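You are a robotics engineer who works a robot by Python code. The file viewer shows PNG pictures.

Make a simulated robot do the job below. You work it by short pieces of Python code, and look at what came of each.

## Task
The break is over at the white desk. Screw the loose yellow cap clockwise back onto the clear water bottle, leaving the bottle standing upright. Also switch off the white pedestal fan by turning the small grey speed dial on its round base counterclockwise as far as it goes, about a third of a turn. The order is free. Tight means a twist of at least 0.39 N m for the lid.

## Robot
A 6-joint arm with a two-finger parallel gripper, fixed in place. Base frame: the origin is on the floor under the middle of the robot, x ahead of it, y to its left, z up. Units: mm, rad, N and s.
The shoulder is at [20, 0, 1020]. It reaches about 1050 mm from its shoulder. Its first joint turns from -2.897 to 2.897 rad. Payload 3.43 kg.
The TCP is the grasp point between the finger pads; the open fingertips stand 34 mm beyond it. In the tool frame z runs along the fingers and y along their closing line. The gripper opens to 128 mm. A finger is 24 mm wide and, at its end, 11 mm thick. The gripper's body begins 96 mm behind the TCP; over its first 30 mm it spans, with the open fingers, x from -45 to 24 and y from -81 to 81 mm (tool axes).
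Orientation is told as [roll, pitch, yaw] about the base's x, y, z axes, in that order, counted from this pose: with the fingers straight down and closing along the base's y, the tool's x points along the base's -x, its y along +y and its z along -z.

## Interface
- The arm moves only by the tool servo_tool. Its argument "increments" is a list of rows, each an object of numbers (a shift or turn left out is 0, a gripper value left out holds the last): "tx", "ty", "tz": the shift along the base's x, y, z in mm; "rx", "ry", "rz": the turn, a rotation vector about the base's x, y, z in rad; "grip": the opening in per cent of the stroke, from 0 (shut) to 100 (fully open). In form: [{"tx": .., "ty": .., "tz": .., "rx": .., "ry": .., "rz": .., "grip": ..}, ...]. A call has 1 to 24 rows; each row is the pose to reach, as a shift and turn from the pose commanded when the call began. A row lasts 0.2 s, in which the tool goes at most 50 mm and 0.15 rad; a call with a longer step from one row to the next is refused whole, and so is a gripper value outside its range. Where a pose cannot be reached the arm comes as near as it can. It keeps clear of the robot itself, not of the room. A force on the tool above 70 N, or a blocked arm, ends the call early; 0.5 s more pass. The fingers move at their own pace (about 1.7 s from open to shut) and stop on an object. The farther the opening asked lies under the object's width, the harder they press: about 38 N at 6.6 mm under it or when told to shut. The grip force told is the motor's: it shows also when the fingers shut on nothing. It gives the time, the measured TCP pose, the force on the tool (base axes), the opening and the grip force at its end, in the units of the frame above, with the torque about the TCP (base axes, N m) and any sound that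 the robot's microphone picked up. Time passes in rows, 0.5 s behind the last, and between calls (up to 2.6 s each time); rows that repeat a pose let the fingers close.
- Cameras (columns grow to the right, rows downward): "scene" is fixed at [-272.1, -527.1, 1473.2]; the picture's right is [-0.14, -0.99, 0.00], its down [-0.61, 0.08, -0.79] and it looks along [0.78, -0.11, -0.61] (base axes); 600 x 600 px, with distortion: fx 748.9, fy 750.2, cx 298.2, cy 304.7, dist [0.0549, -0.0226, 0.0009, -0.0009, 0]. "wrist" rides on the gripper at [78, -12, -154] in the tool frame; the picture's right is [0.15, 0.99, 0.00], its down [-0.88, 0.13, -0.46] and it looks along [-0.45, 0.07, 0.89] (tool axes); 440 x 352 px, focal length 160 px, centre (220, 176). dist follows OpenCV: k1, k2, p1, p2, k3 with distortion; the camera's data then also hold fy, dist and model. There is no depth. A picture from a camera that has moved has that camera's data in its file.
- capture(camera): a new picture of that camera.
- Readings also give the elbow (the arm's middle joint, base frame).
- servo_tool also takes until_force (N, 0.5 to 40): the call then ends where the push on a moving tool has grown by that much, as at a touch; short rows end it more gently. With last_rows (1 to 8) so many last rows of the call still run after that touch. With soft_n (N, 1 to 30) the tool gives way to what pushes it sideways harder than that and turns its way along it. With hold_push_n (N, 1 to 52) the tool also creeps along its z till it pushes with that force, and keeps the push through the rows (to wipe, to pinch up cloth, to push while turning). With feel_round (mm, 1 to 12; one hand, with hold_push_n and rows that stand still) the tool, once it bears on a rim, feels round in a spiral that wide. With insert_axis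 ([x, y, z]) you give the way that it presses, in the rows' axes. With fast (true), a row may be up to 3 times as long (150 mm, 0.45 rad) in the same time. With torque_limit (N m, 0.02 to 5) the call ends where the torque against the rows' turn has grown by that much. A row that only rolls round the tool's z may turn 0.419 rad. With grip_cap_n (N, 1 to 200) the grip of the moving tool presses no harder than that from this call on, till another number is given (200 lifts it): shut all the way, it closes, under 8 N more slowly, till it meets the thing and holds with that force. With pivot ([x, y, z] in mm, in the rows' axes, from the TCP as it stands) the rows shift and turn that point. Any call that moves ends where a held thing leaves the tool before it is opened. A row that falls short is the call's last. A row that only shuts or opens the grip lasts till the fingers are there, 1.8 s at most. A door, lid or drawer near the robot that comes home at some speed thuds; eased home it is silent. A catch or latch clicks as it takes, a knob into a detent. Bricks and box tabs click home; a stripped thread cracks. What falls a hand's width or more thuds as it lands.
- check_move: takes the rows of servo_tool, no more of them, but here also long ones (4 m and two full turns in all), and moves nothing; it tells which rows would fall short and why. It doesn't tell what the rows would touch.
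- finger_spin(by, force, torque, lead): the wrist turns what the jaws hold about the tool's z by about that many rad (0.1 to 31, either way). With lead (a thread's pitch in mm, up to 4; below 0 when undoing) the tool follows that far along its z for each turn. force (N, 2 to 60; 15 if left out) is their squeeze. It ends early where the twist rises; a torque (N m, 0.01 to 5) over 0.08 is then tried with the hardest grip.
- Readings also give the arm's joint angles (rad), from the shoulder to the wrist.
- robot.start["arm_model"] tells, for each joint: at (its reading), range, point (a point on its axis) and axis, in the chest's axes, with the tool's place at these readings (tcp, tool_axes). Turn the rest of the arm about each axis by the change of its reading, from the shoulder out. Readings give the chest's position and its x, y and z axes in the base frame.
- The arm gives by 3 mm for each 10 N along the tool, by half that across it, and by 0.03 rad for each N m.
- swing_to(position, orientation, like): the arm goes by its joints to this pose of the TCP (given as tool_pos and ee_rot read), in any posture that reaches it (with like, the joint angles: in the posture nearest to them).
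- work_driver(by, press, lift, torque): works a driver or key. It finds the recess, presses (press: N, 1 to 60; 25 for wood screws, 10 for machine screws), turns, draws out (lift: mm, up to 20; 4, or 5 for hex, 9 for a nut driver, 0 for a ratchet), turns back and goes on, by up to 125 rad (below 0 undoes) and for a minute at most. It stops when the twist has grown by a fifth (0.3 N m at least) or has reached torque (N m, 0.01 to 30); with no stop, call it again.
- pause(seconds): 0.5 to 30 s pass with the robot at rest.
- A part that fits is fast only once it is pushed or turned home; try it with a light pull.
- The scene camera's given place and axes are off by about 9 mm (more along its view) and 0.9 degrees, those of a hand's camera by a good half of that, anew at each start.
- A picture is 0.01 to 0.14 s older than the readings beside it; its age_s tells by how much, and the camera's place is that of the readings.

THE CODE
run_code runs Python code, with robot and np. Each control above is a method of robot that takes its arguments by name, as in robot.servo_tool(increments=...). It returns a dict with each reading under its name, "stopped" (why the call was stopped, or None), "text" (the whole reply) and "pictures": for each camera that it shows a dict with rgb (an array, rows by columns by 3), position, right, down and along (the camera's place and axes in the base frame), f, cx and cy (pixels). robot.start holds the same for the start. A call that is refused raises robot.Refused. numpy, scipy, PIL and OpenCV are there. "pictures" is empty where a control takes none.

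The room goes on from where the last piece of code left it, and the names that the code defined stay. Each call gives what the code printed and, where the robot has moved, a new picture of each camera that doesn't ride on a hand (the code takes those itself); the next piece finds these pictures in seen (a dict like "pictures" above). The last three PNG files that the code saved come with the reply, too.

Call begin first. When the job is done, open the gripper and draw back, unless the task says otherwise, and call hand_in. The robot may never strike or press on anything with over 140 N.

Request:
begin()

```text
The code runs in /workdir/runs/start0.
time: 0.0
tool_pos: [210.8, -412.5, 1147.4]
ee_rot: [0.001, 0.0, 0.0]
contact_force: [0.2, 0.0, -0.1]
ft_torque: [0.01, -0.01, 0.02]
finger_gap: 128.0
finger_force: 0.0
joint angles: [1.138, 0.028, 0.0, 1.686, 0.0, 1.428, -1.138]
elbow: [42.0, -47.4, 1418.1]
chest position: [-0.3, -0.7, 1017.4]
chest axes: [[1.0, 0.0002, -0.0001], [-0.0002, 1.0, 0.0], [0.0001, 0.0, 1.0]]
at 0 s; pictures: scene
```

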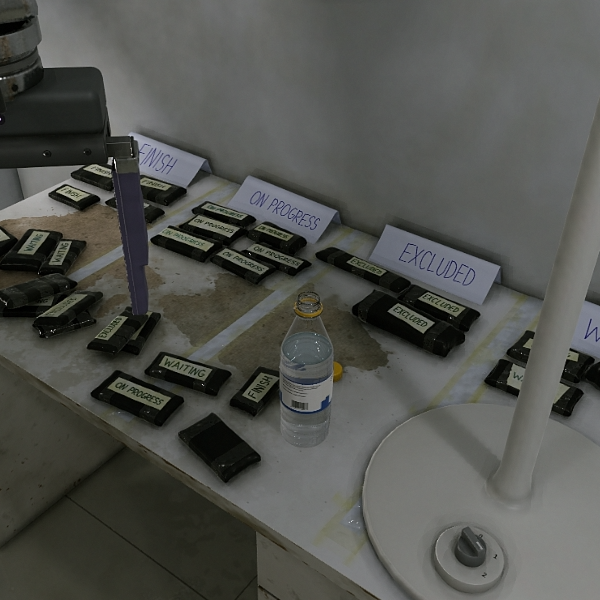

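```python
import pprint
s=robot.start
for k,v in s.items():
    if k!='pictures': print(k, v)
for k,v in s['pictures'].items():
    print(k,{a:b for a,b in v.items() if a!='rgb'})
from PIL import Image
r=robot.capture(camera='wrist')
print(r.keys())
p=r['pictures']['wrist']
print({a:b for a,b in p.items() if a!='rgb'})
Image.fromarray(p['rgb']).resize((1320,1056),Image.LANCZOS).save('w.png')
Image.fromarray(s['pictures']['scene']['rgb']).resize((1500,1500),Image.LANCZOS).save('s.png')
```

```text
stopped None
text time: 0.0
tool_pos: [210.8, -412.5, 1147.4]
ee_rot: [0.001, 0.0, 0.0]
contact_force: [0.2, 0.0, -0.1]
ft_torque: [0.01, -0.01, 0.02]
finger_gap: 128.0
finger_force: 0.0
joint angles: [1.138, 0.028, 0.0, 1.686, 0.0, 1.428, -1.138]
elbow: [42.0, -47.4, 1418.1]
chest position: [-0.3, -0.7, 1017.4]
chest axes: [[1.0, 0.0002, -0.0001], [-0.0002, 1.0, 0.0], [0.0001, 0.0, 1.0]]
time 0.0
tool_pos [210.8, -412.5, 1147.4]
ee_rot [0.001, 0.0, 0.0]
contact_force [0.2, 0.0, -0.1]
ft_torque [0.01, -0.01, 0.02]
finger_gap 128.0
finger_force 0.0
joint angles [1.138, 0.028, 0.0, 1.686, 0.0, 1.428, -1.138]
elbow [42.0, -47.4, 1418.1]
chest position [-0.3, -0.7, 1017.4]
chest axes [[1.0, 0.0002, -0.0001], [-0.0002, 1.0, 0.0], [0.0001, 0.0, 1.0]]
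arm_model {'at': [1.13778, 0.0274, 0.0, 1.68651, 0.0, 1.42785, -1.13795], 'range': [[-2.86234, 2.86234], [-1.46608, 2.05949], [0.0, 0.0], [0.03491, 2.56563], [-2.86234, 2.86234], [-2.00713, 2.00713], [-3.00197, 3.00197]], 'point': [[19.9, 0.0, -173.5], [19.9, 0.0, 1.5], [21.2, -3.0, 121.0], [41.2, -46.2, 398.6], [97.0, -166.9, 420.0], [210.4, -412.2, 381.0], [210.4, -412.2, 311.0]], 'axis': [[0.0001, 0.0, -1.0], [0.9077, 0.4196, 0.0001], [0.0, 0.0, 0.0], [0.9077, 0.4196, 0.0001], [0.4153, -0.8984, -0.1426], [0.9077, 0.4196, 0.0001], [0.0, 0.0001, -1.0]], 'slides': [False, False, False, False, False, False, False], 'tcp': [210.4, -412.2, 130.0], 'tool_axes': [[-1.0, -0.0001, 0.0], [-0.0001, 1.0, 0.0001], [0.0, 0.0001, -1.0]]}
scene {'position': array([-272.1, -527.1, 1473.2]), 'right': array([-0.1373, -0.9905,  0.    ]), 'down': array([-0.607 ,  0.0842, -0.7902]), 'along': array([ 0.7827, -0.1085, -0.6128]), 'f': 748.9, 'cx': 298.2, 'cy': 304.7, 'fy': 750.2, 'dist': array([ 0.0549, -0.0226,  0.0009, -0.0009,  0.    ]), 'model': 'radial', 'age_s': 0.08}
wrist {'position': array([ 132.1, -423.4, 1299.7]), 'right': array([-1.447e-01,  9.895e-01, -2.000e-04]), 'down': array([0.8814, 0.129 , 0.4546]), 'along': array([ 0.4498,  0.0656, -0.8907]), 'f': 160.2, 'cx': 220.0, 'cy': 176.0, 'age_s': 0.044}
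dict_keys(['stopped', 'text', 'taken', 'pictures'])
{'position': array([ 132.2, -423.5, 1299.2]), 'right': array([-1.447e-01,  9.895e-01, -1.000e-04]), 'down': array([0.8815, 0.129 , 0.4544]), 'along': array([ 0.4496,  0.0656, -0.8908]), 'f': 160.2, 'cx': 220.0, 'cy': 176.0, 'age_s': 0.039}
at 2 s; pictures: w.png, s.png
```

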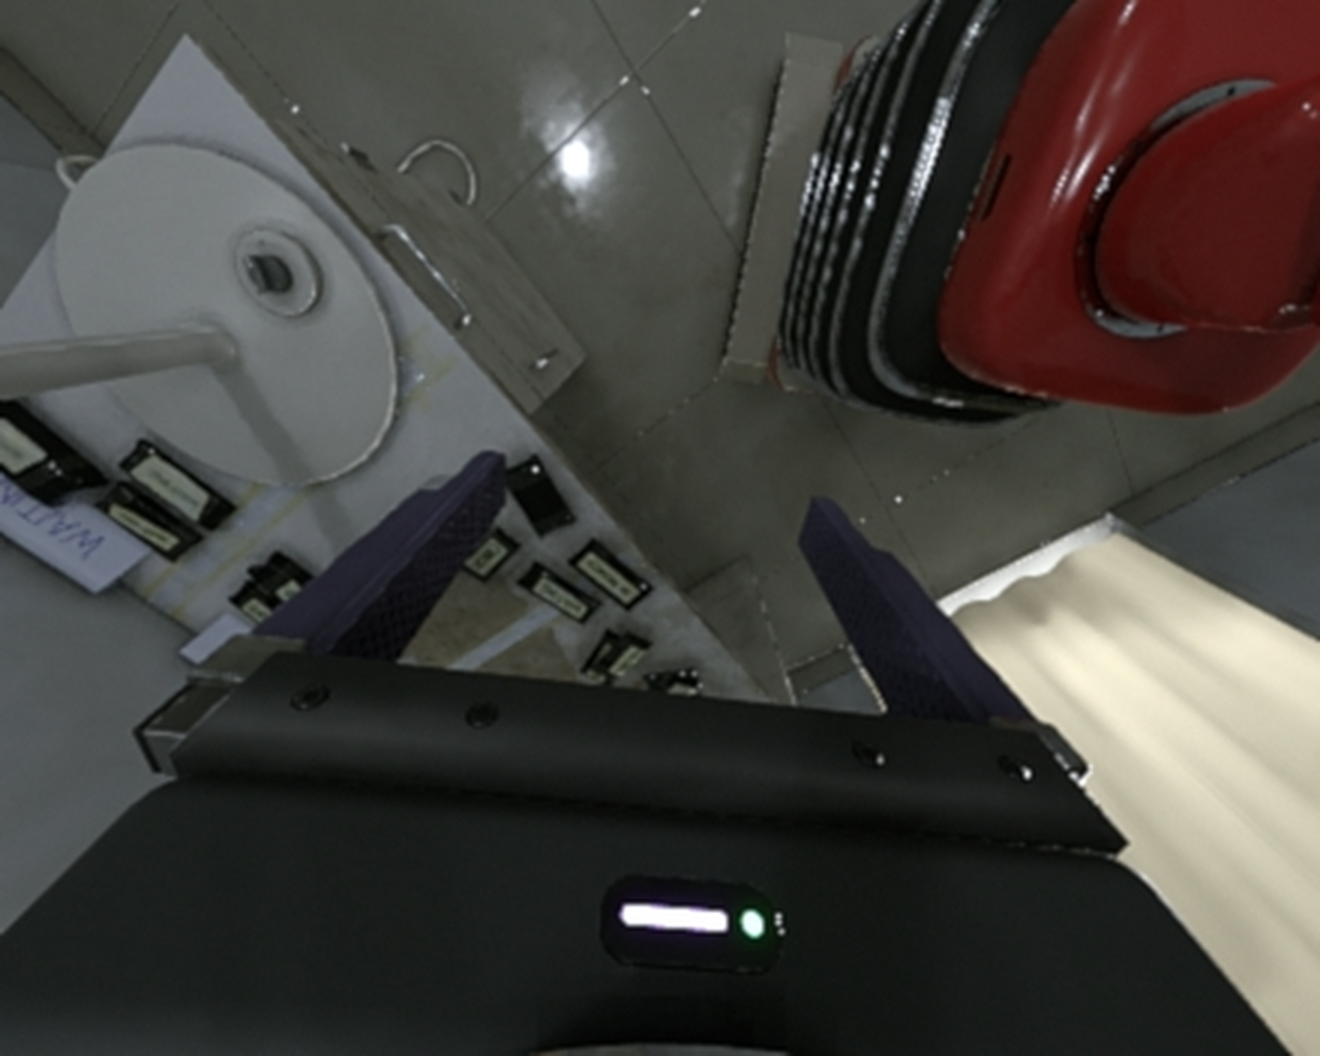

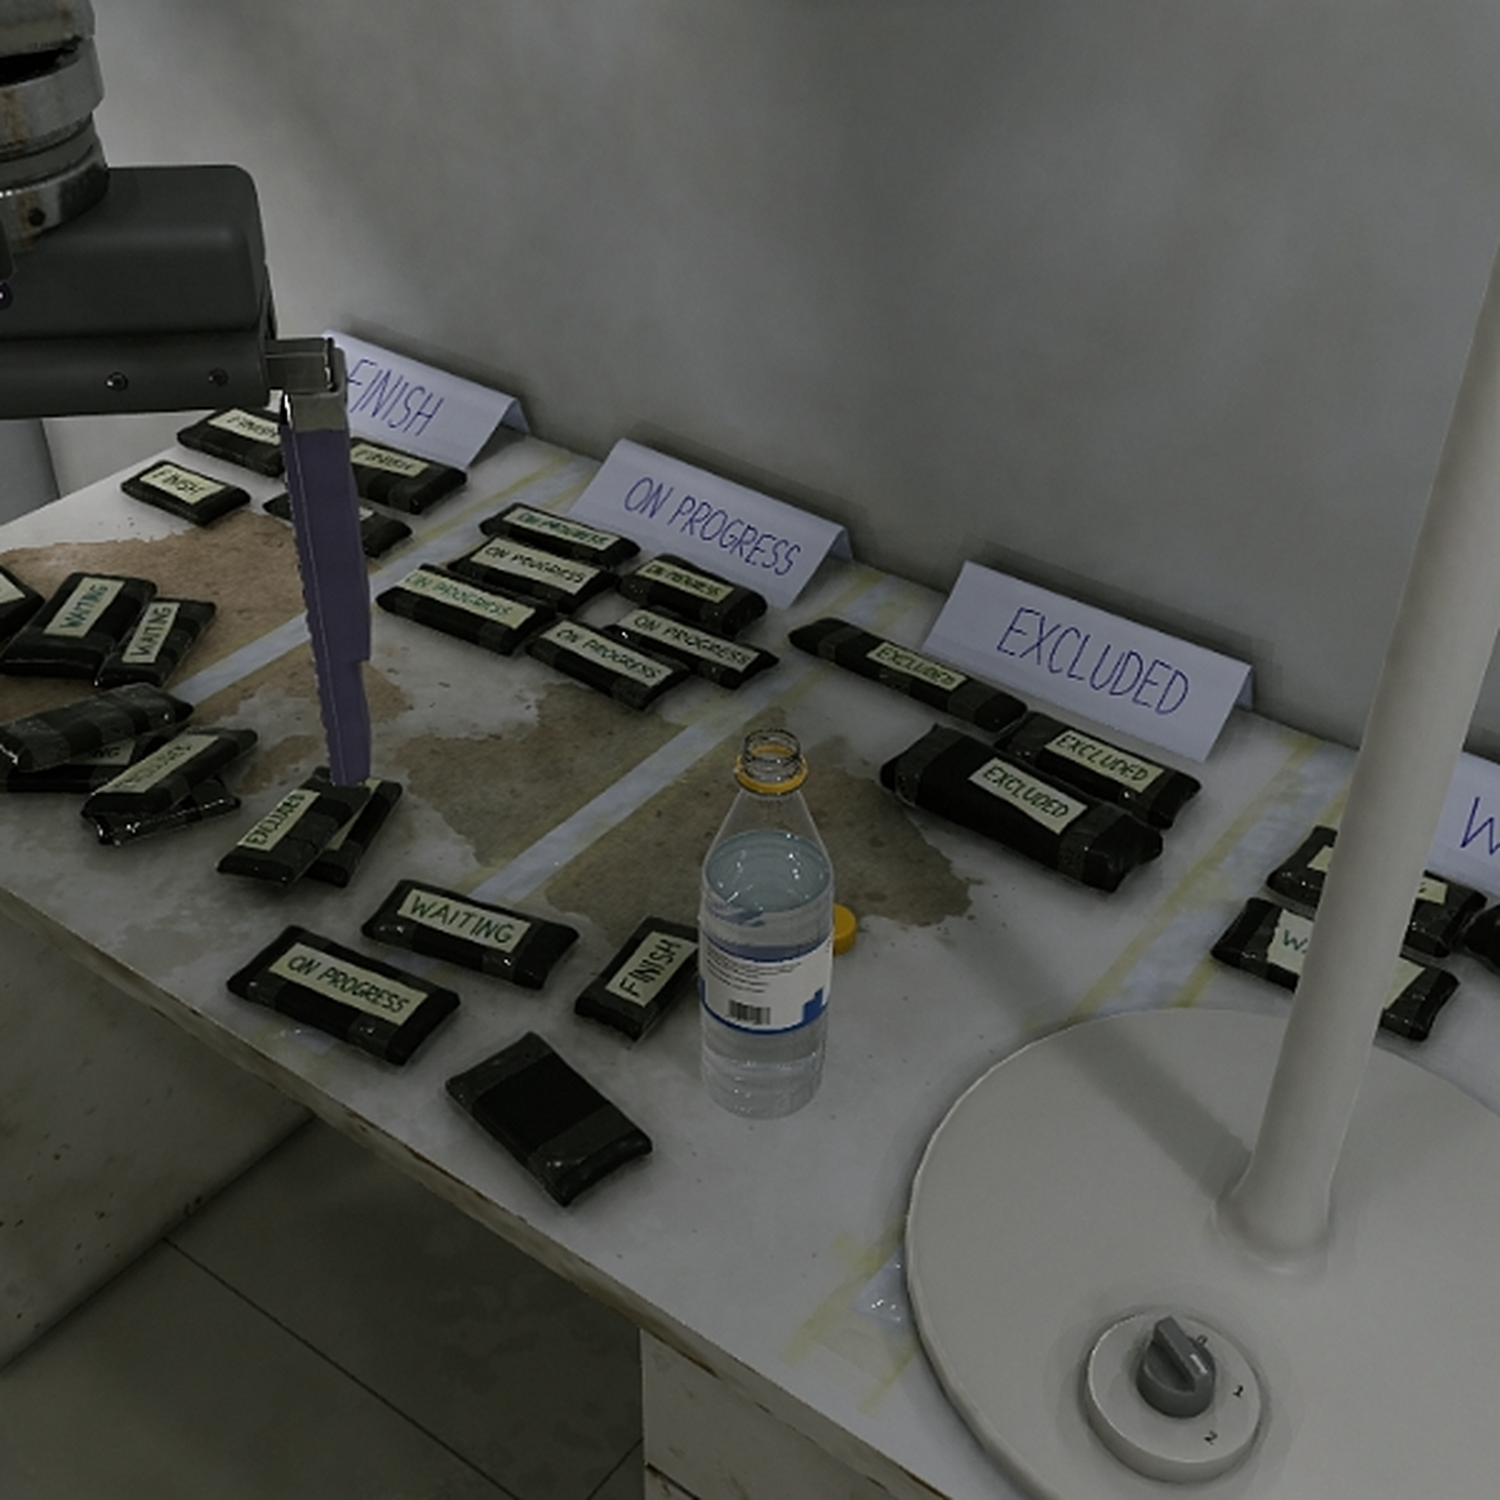

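```python
import cv2
from scipy.spatial.transform import Rotation as Rot
from PIL import Image, ImageDraw
np.set_printoptions(precision=3,suppress=True)
def ray(p,u,v):
    if 'dist' in p and p.get('dist') is not None:
        K=np.array([[p['f'],0,p['cx']],[0,p.get('fy',p['f']),p['cy']],[0,0,1.]])
        x,y=cv2.undistortPoints(np.array([[[u,v]]],float),K,np.array(p['dist'],float))[0,0]
    else:
        x=(u-p['cx'])/p['f'];y=(v-p['cy'])/p['f']
    d=x*np.array(p['right'])+y*np.array(p['down'])+np.array(p['along'])
    return np.array(p['position'],float),d/np.linalg.norm(d)
def proj(p,X):
    X=np.atleast_2d(np.array(X,float))-p['position']
    c=np.stack([X@p['right'],X@p['down'],X@p['along']],1)
    if 'dist' in p and p.get('dist') is not None:
        K=np.array([[p['f'],0,p['cx']],[0,p.get('fy',p['f']),p['cy']],[0,0,1.]])
        return cv2.projectPoints(c,np.zeros(3),np.zeros(3),K,np.array(p['dist'],float))[0][:,0]
    return np.stack([p['cx']+p['f']*c[:,0]/c[:,2],p['cy']+p['f']*c[:,1]/c[:,2]],1)
def tri(obs):
    A=np.zeros((3,3));b=np.zeros(3);rs=[]
    for p,u,v in obs:
        o,d=ray(p,u,v);M=np.eye(3)-np.outer(d,d);A+=M;b+=M@o;rs.append((o,M))
    X=np.linalg.solve(A,b)
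    return X,[round(float(np.linalg.norm(M@(X-o))),1) for o,M in rs]
def onz(p,u,v,z):
    o,d=ray(p,u,v);return o+d*(z-o[2])/d[2]
S0=robot.start['pictures']['scene'];W0=p
def c(u,k): return (u+0.5)/k-0.5
for n,a,b in [('dial',(1177,1362),(266,272)),('pole foot',(1275,1230),(215,347)),('onprog',(345,985),(610,573)),('waiting',(462,920),(557,592)),('black',(548,1110),(541,494))]:
    print(n,tri([(S0,c(a[0],2.5),c(a[1],2.5)),(W0,c(b[0],3),c(b[1],3))]))
```

```text
dial (array([ 170.998, -774.948,  798.966]), [8.1, 8.1])
pole foot (array([ 246.996, -850.013,  781.299]), [11.2, 11.2])
onprog (array([ 449.586, -428.836,  793.467]), [12.7, 12.7])
waiting (array([ 469.914, -489.43 ,  814.754]), [12.8, 12.8])
black (array([ 367.131, -523.969,  772.719]), [9.1, 9.1])
at 2 s; pictures: none, as the robot has not moved
```

```python
R0=np.diag([-1.,1,-1])
def Rof(e): return Rot.from_euler('xyz',e).as_matrix()@R0
def eof(R): return Rot.from_matrix(R@R0.T).as_euler('xyz')
last={'tool_pos':robot.start['tool_pos'],'ee_rot':robot.start['ee_rot']}
def brief(r):
    print('t',r['time'],'pos',r['tool_pos'],'rot',r['ee_rot'],'F',r['contact_force'],'T',r['ft_torque'],'gap',r['finger_gap'],'ff',r['finger_force'],'q',r['joint angles'],'stop',r['stopped'])
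    ex=[l for l in r['text'].split('\n') if not l.startswith(('time','tool_pos','ee_rot','contact_force','ft_torque','finger_gap','finger_force','joint angles','elbow','chest'))]
    if ex: print('   ',ex)
def servo(rows,quiet=False,**kw):
    global last
    r=robot.servo_tool(increments=rows,**kw);last=r
    if not quiet or r['stopped']: brief(r)
    return r
def mkrow(d,rv,grip=None):
    row=dict(tx=float(d[0]),ty=float(d[1]),tz=float(d[2]),rx=float(rv[0]),ry=float(rv[1]),rz=float(rv[2]))
    if grip is not None: row['grip']=float(grip)
    return row
def delta(pos=None,rot=None):
    P=np.array(last['tool_pos'],float);R=Rof(last['ee_rot'])
    d=np.zeros(3) if pos is None else np.array(pos,float)-P
    rv=np.zeros(3) if rot is None else Rot.from_matrix(Rof(rot)@R.T).as_rotvec()
    return d,rv
def chk(pos=None,rot=None):
    d,rv=delta(pos,rot)
    r=robot.check_move(increments=[mkrow(d,rv)]);print(r['text'])
def goto(pos=None,rot=None,grip=None,step=30,rstep=0.12,hold=1,quiet=False,**kw):
    d,rv=delta(pos,rot)
    n=int(max(1,np.ceil(np.linalg.norm(d)/step),np.ceil(np.linalg.norm(rv)/rstep)))
    if n+hold>24:
        k=20/n
        r=servo([mkrow(d*i/n,rv*i/n,grip) for i in range(1,21)],quiet=True,**kw)
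        if r['stopped']: return r
        return goto(pos,rot,grip,step,rstep,hold,quiet,**kw)
    rows=[mkrow(d*i/n,rv*i/n,grip) for i in range(1,n+1)]
    rows+=[rows[-1]]*hold
    return servo(rows,quiet=quiet,**kw)
pics={}
def snap(name,k=3,save=True,gain=1.0):
    p=robot.capture(camera='wrist')['pictures']['wrist']
    p['tool_pos']=np.array(last['tool_pos']);p['ee_rot']=np.array(last['ee_rot'])
    pics[name]=p
    if save: Image.fromarray(np.clip(p['rgb']*gain,0,255).astype(np.uint8)).resize((440*k,352*k),Image.LANCZOS).save(name+'.png')
    return p
def crop(p,box,k,name,gain=1.0,marks=None):
    im=Image.fromarray(np.clip(p['rgb'].astype(float)*gain,0,255).astype(np.uint8)).crop(box)
    im=im.resize((im.width*k,im.height*k),Image.BICUBIC)
    if marks is not None:
        d=ImageDraw.Draw(im)
        for u,v in marks:
            x=(u-box[0]+.5)*k;y=(v-box[1]+.5)*k
            d.ellipse([x-1.5,y-1.5,x+1.5,y+1.5],fill=(255,0,0))
    if name: im.save(name+'.png')
    return im
W0['tool_pos']=np.array(last['tool_pos']);W0['ee_rot']=np.array(last['ee_rot']);pics['w0']=W0
for z in (750,770):
    print('bottle',onz(S0,305,433,z),'cap',onz(S0,335,372,z+10))
chk([300,-450,1250],[-1.0,0,0])
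chk([300,-500,1250],[-1.3,0,0])
```

```text
bottle [ 383.57  -626.857  750.   ] cap [ 480.648 -683.172  760.   ]
bottle [ 365.438 -624.098  770.   ] cap [ 459.538 -678.795  780.   ]
every row is in reach
every row is in reach
at 5 s; pictures: scene
```

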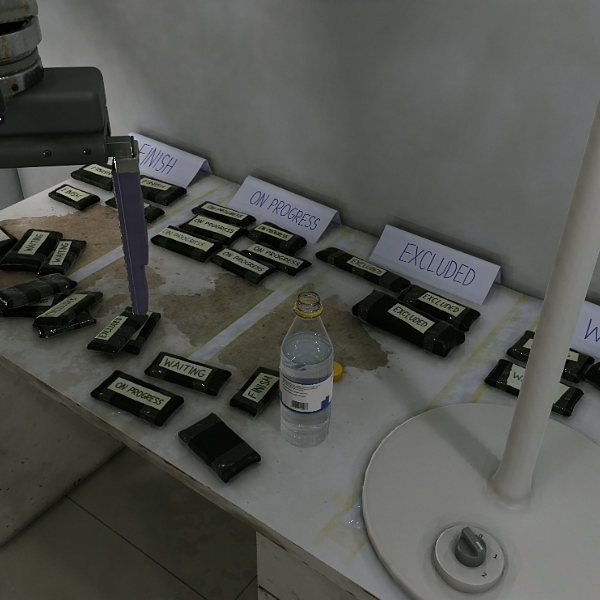

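```python
goto([310,-420,1180],[0,0,0]);snap('w1',save=False)
goto([320,-450,1220],[-0.9,0,0]);snap('w2')
```

```text
t 8.5 pos [310.5, -421.6, 1180.9] rot [0.001, 0.0, 0.0] F [-0.1, -0.5, 0.1] T [0.0, 0.05, 0.03] gap 128.0 ff 0.1 q [0.969, 0.175, 0.0, 1.426, 0.0, 1.541, -0.969] stop None
    ["joints allow a turn about the tool's z of: [3.84, -1.92]"]
t 11.1 pos [318.3, -448.0, 1221.3] rot [-0.902, 0.0, -0.004] F [-0.6, 0.2, 0.9] T [-0.01, 0.0, 0.02] gap 128.0 ff 0.0 q [0.698, -0.127, 0.0, 1.902, -0.874, 0.906, -0.295] stop None
    ["joints allow a turn about the tool's z of: [3.316, -2.618]"]
at 12 s; pictures: scene, w2.png
```

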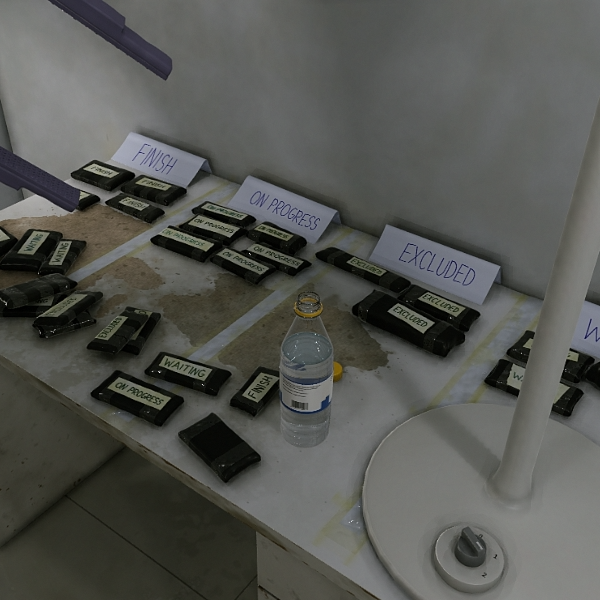

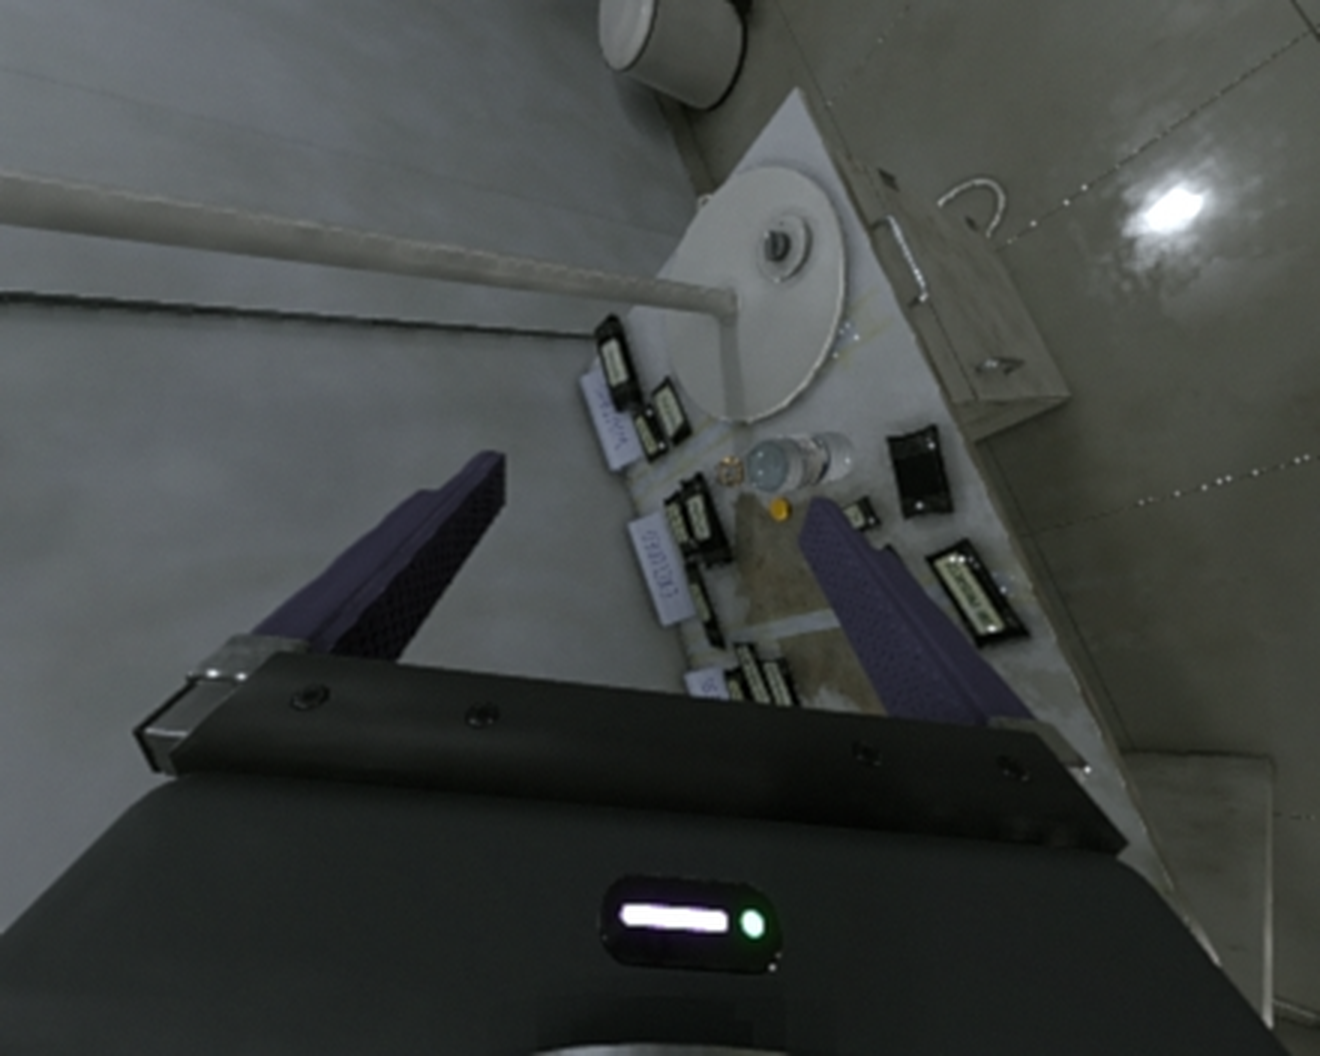

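```python
o,d=ray(pics['w2'],0,66);print(o,d,o+d*(-860-o[1])/d[1])
goto([320,-450,1240],[-1.4,0,0]);snap('w3')
```

```text
[ 242.3 -334.9 1324.2] [ 0.021 -0.983  0.183] [ 253.738 -860.    1422.162]
t 15.0 pos [319.6, -450.0, 1238.9] rot [-1.401, 0.002, 0.001] F [-0.2, -0.2, 0.4] T [0.01, 0.02, 0.0] gap 128.0 ff 0.0 q [0.593, -0.145, 0.0, 2.162, -1.676, 0.963, 0.426] stop None
    ["joints allow a turn about the tool's z of: [2.443, -3.316]"]
at 16 s; pictures: scene, w3.png
```

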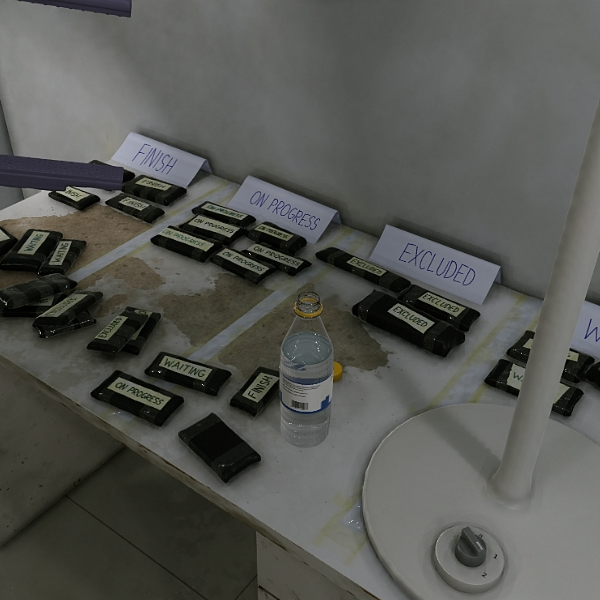

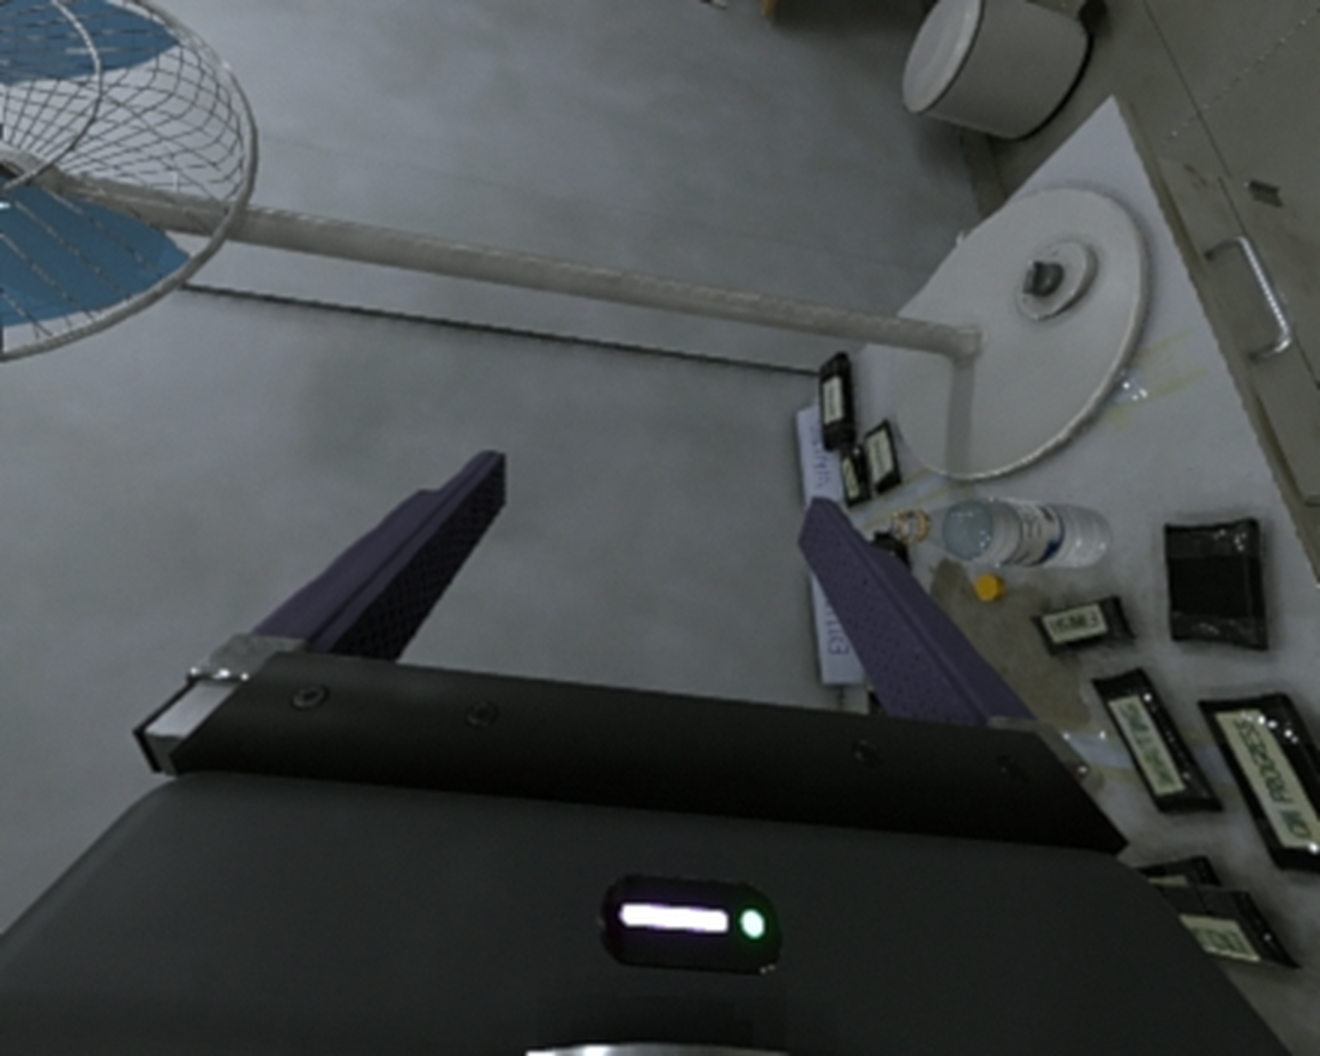

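```python
goto([350,-480,1180],[0,0,0])
goto([440,-620,1100],[0,0,0]);snap('w4')
goto([500,-640,1080],[0,0,-0.8]);snap('w5')
```

```text
t 20.5 pos [351.3, -480.8, 1181.2] rot [0.004, 0.001, 0.002] F [-0.2, -0.5, -0.8] T [0.0, -0.01, -0.01] gap 128.0 ff 0.0 q [0.967, 0.377, 0.0, 1.15, 0.003, 1.614, -0.969] stop None
    ["joints allow a turn about the tool's z of: [3.84, -1.92]"]
t 22.6 pos [428.5, -602.8, 1107.2] rot [0.002, -0.004, 0.002] F [-0.5, 0.7, -0.5] T [-0.01, 0.03, 0.04] gap 128.0 ff 0.1 q [0.977, 1.025, 0.0, 0.218, 0.003, 1.897, -0.977] stop None
    ['out of reach, approached as far as the arm can: row 7 (row 7: the arm is stretched; short by 20.0 mm and 0.0 rad)', "joints allow a turn about the tool's z of: [3.84, -1.92]"]
t 24.3 pos [430.9, -603.5, 1107.2] rot [-0.002, -0.003, -0.016] F [0.8, -0.2, -0.9] T [-0.02, -0.02, 0.0] gap 128.0 ff 0.0 q [0.976, 1.028, 0.0, 0.213, 0.003, 1.897, -0.958] stop None
    ['out of reach, approached as far as the arm can: row 1 (row 1: the arm is stretched; short by 12.0 mm and 0.105 rad)', "joints allow a turn about the tool's z of: [3.84, -1.92]"]
at 25 s; pictures: scene, w4.png, w5.png
```

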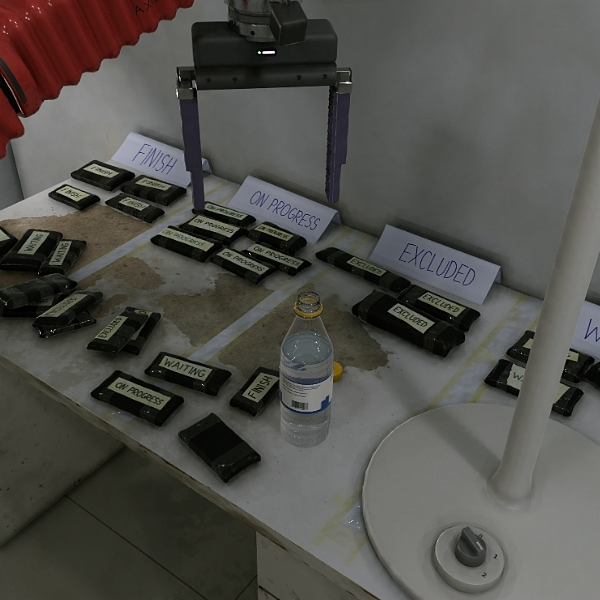

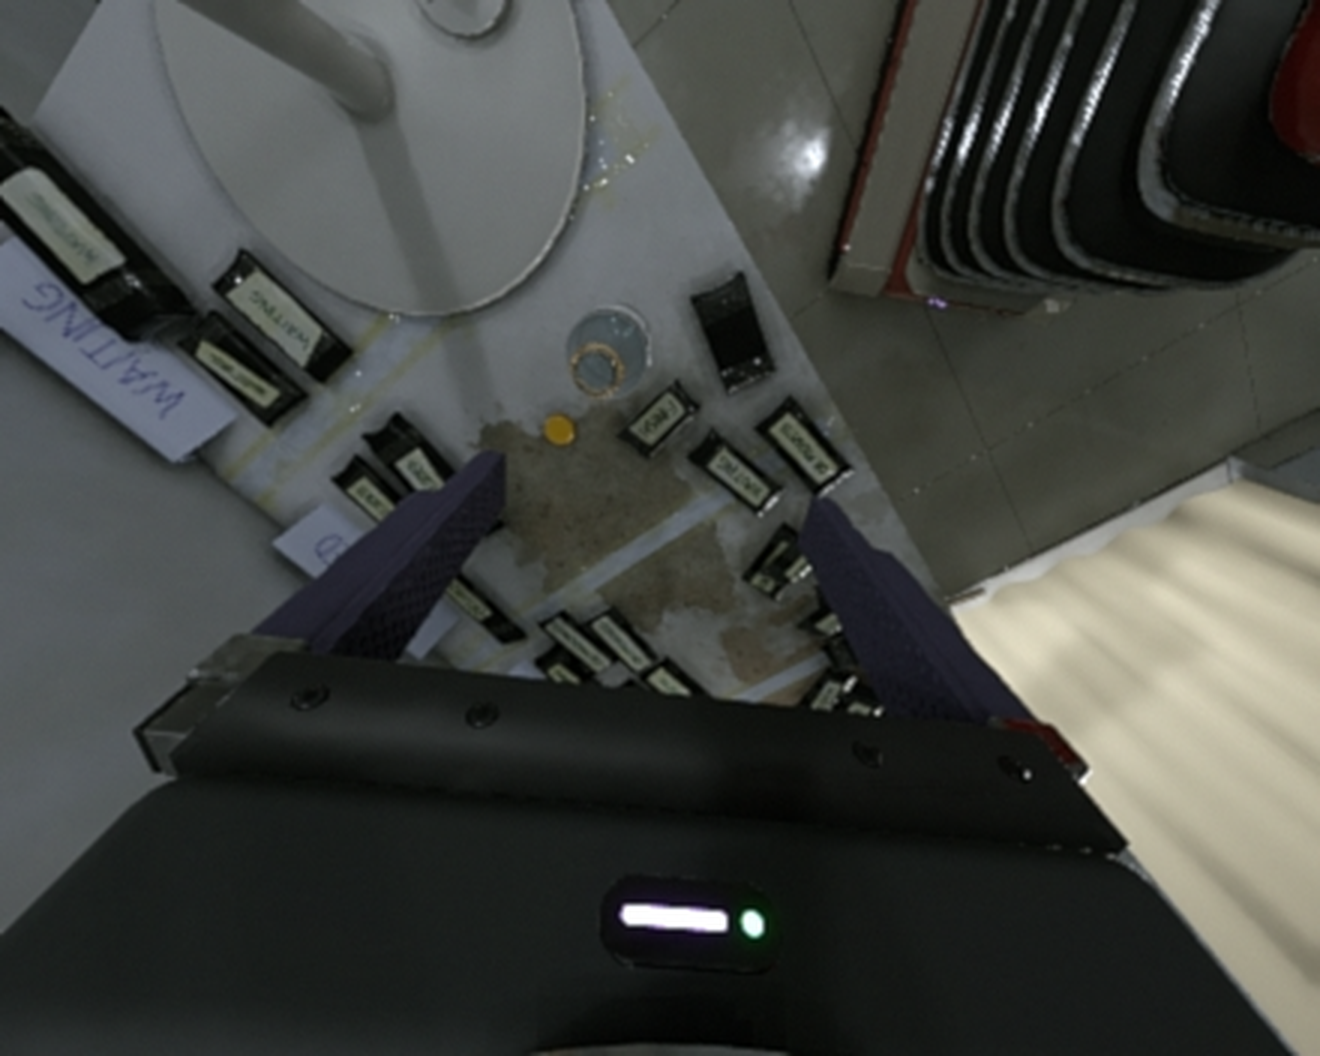

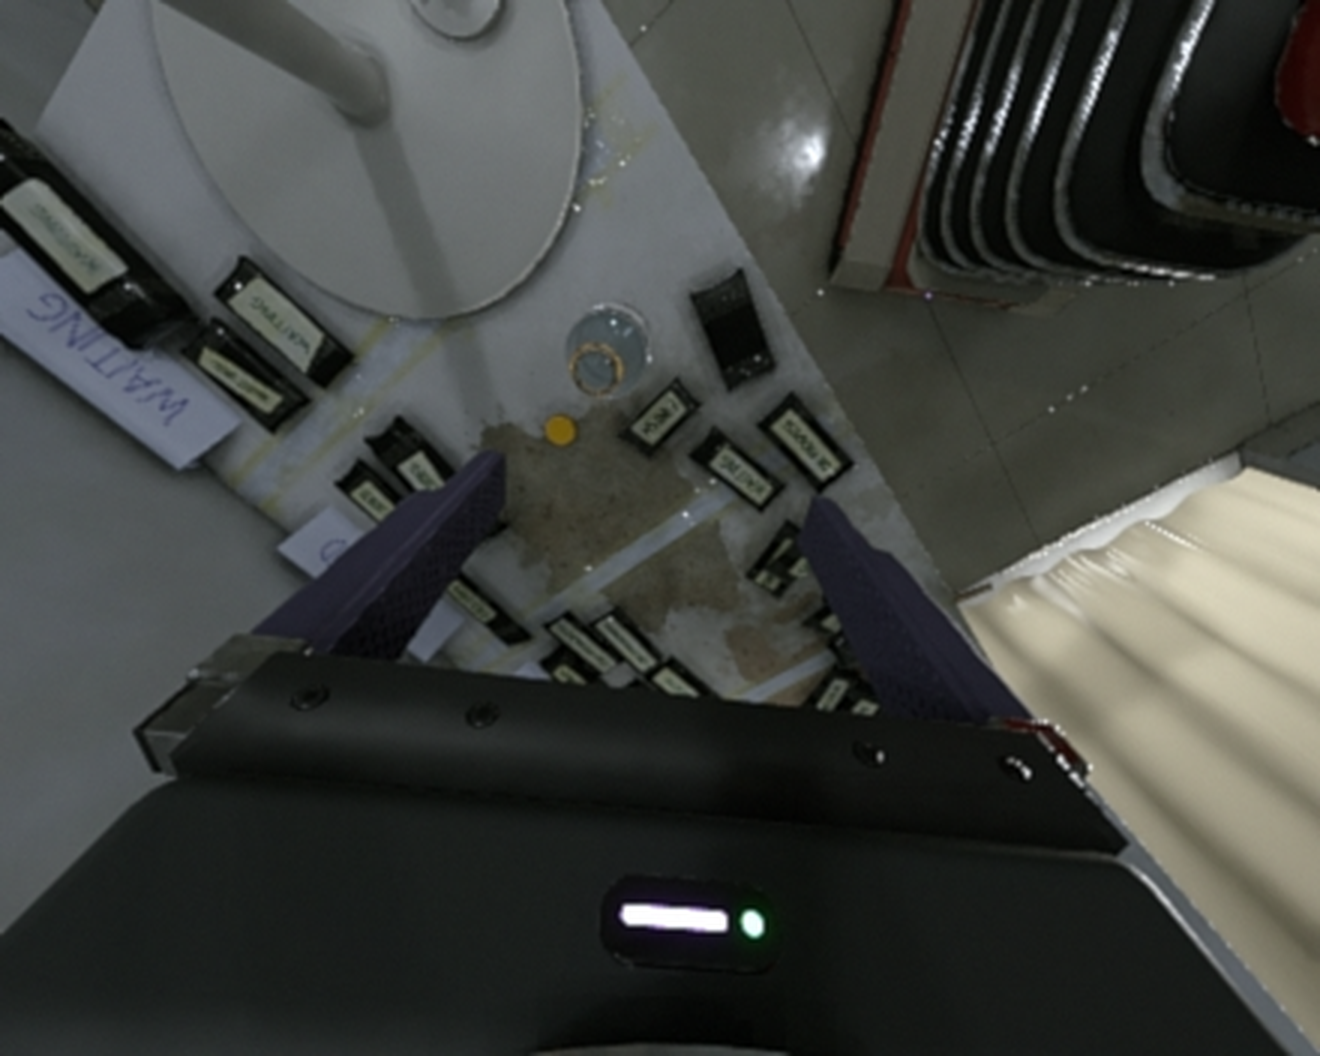

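```python
goto([380,-540,1090],[0,0,-0.9]);snap('w6')
goto([330,-620,1090],[0,0,-1.6]);snap('w7')
goto([280,-600,1080],[0,0,-0.3]);snap('w8')
```

```text
t 29.1 pos [378.2, -540.1, 1086.8] rot [-0.001, 0.001, -0.903] F [0.5, -0.1, 0.5] T [-0.03, -0.01, -0.03] gap 128.0 ff 0.1 q [0.984, 0.555, 0.0, 1.108, 0.0, 1.478, -0.084] stop None
    ["joints allow a turn about the tool's z of: [2.967, -2.793]"]
t 32.2 pos [329.4, -620.5, 1091.4] rot [-0.001, -0.003, -1.597] F [-1.0, 0.8, 0.1] T [0.0, -0.02, -0.04] gap 128.0 ff 0.1 q [1.108, 0.717, 0.0, 0.827, -0.003, 1.593, 0.489] stop None
    ["joints allow a turn about the tool's z of: [2.443, -3.491]"]
t 36.1 pos [280.8, -598.3, 1080.0] rot [0.004, -0.004, -0.299] F [0.7, 0.9, -0.2] T [0.0, -0.01, -0.01] gap 128.0 ff 0.1 q [1.161, 0.574, 0.0, 1.096, 0.003, 1.473, -0.862] stop None
    ["joints allow a turn about the tool's z of: [3.84, -2.094]"]
at 37 s; pictures: scene, w6.png, w7.png, w8.png
```

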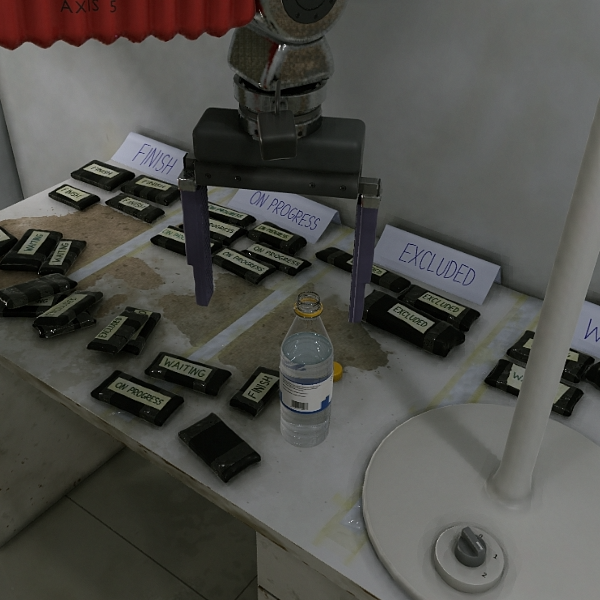

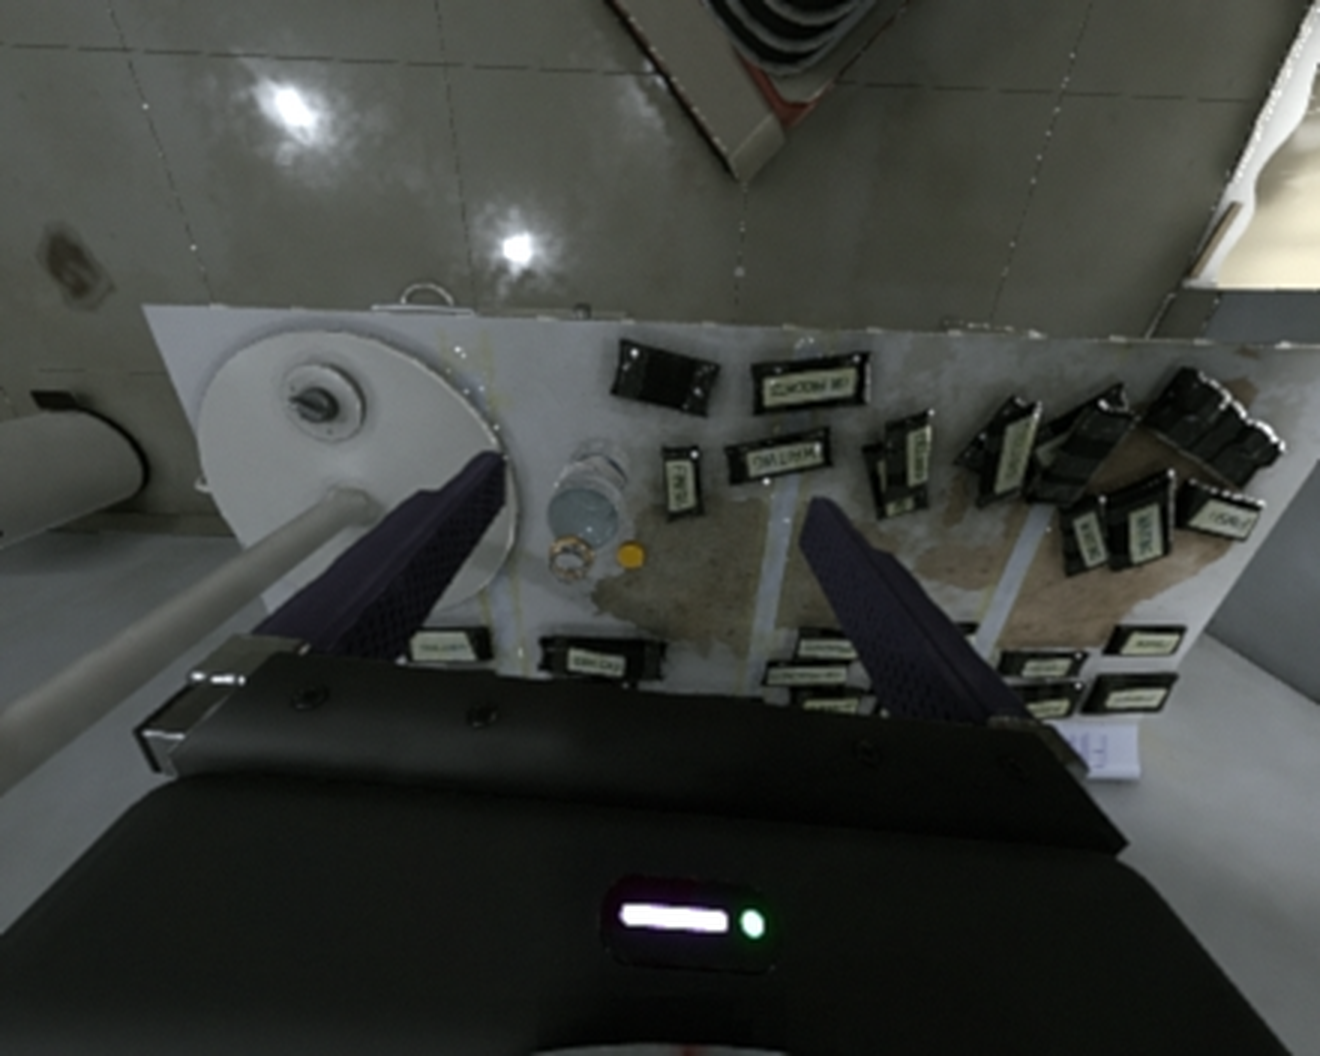

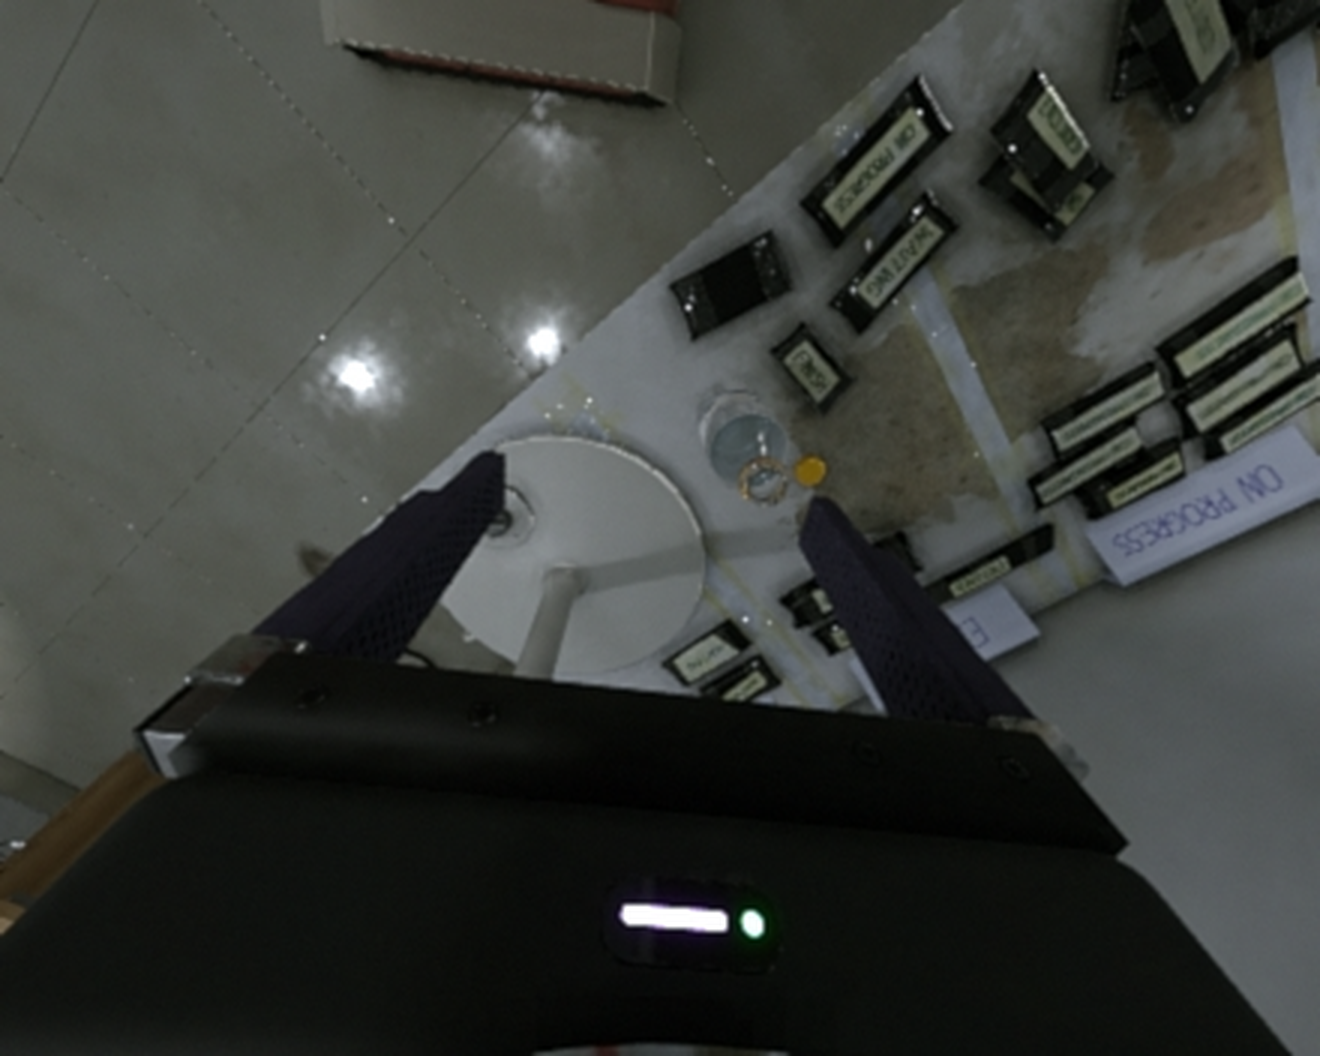

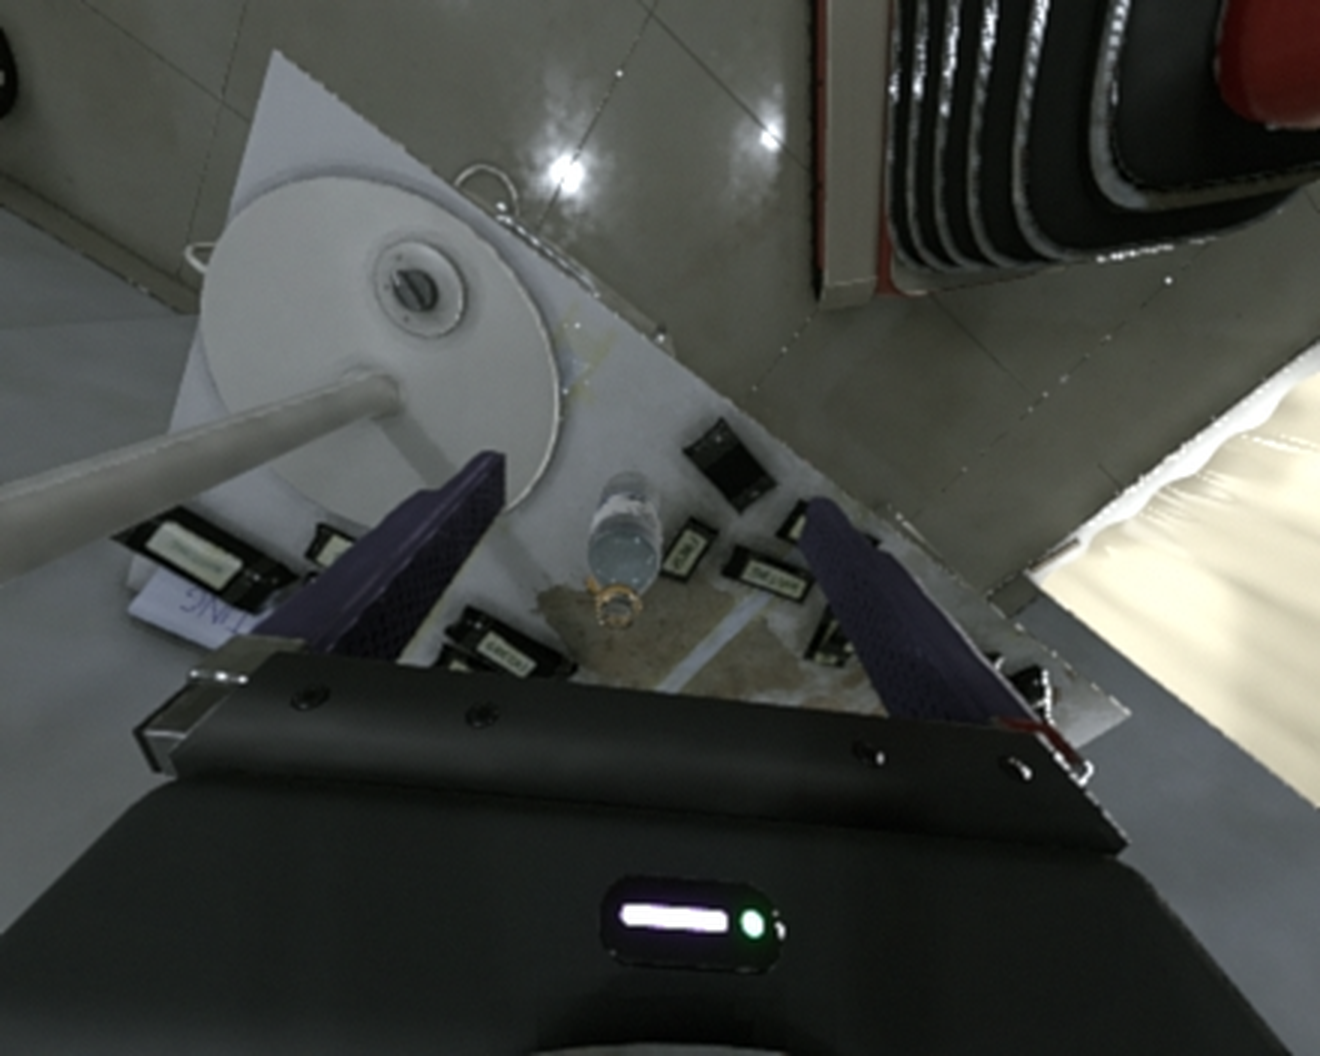

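```python
pics['s0']=S0
man={'corner':{'w0':(188,35),'w2':(797,88),'w3':(1115,97),'w6':(143,305),'w8':(275,49)},
'cap':{'w2':(779,510),'w3':(989,587),'w4':(559,429),'w5':(561,429),'w6':(630,555),'w7':(811,471)},
'ring':{'w2':(733,471),'w3':(912,526),'w4':(597,369),'w6':(571,558),'w7':(764,481),'w8':(618,606)},
'dial':{'w0':(266,272),'w2':(776,245),'w3':(1043,277),'w6':(315,405),'w8':(414,290)}}
for n,o in man.items():
    print(n,tri([(pics[k],c(u,3),c(v,3)) for k,(u,v) in o.items()]))
def rect(p,z,x0,x1,y0,y1,res):
    xs=np.arange(x1,x0,-res);ys=np.arange(y1,y0,-res)
    Y,X=np.meshgrid(ys,xs)
    P=np.stack([X.ravel(),Y.ravel(),np.full(X.size,z)],1)
    uv=proj(p,P).astype(np.float32).reshape(X.shape+(2,))
    return cv2.remap(p['rgb'],uv[...,0],uv[...,1],cv2.INTER_CUBIC)
ims=[rect(pics[k],760,100,800,-1050,-250,1.6) for k in ['s0','w2','w4','w6','w7','w8']]
Image.fromarray(np.clip(np.vstack([np.hstack(ims[:3]),np.hstack(ims[3:])])*1.4,0,255).astype(np.uint8)).save('r.png')
```

```text
corner (array([   7.911, -845.362,  751.132]), [3.0, 1.0, 2.8, 1.4, 0.3])
cap (array([ 500.718, -699.055,  767.068]), [3.0, 2.1, 2.0, 0.5, 3.5, 3.4])
ring (array([ 402.936, -647.241,  952.563]), [2.2, 2.6, 2.2, 1.2, 3.2, 0.8])
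dial (array([ 177.803, -782.998,  800.286]), [2.8, 1.0, 1.4, 1.5, 1.8])
at 37 s; pictures: r.png
```

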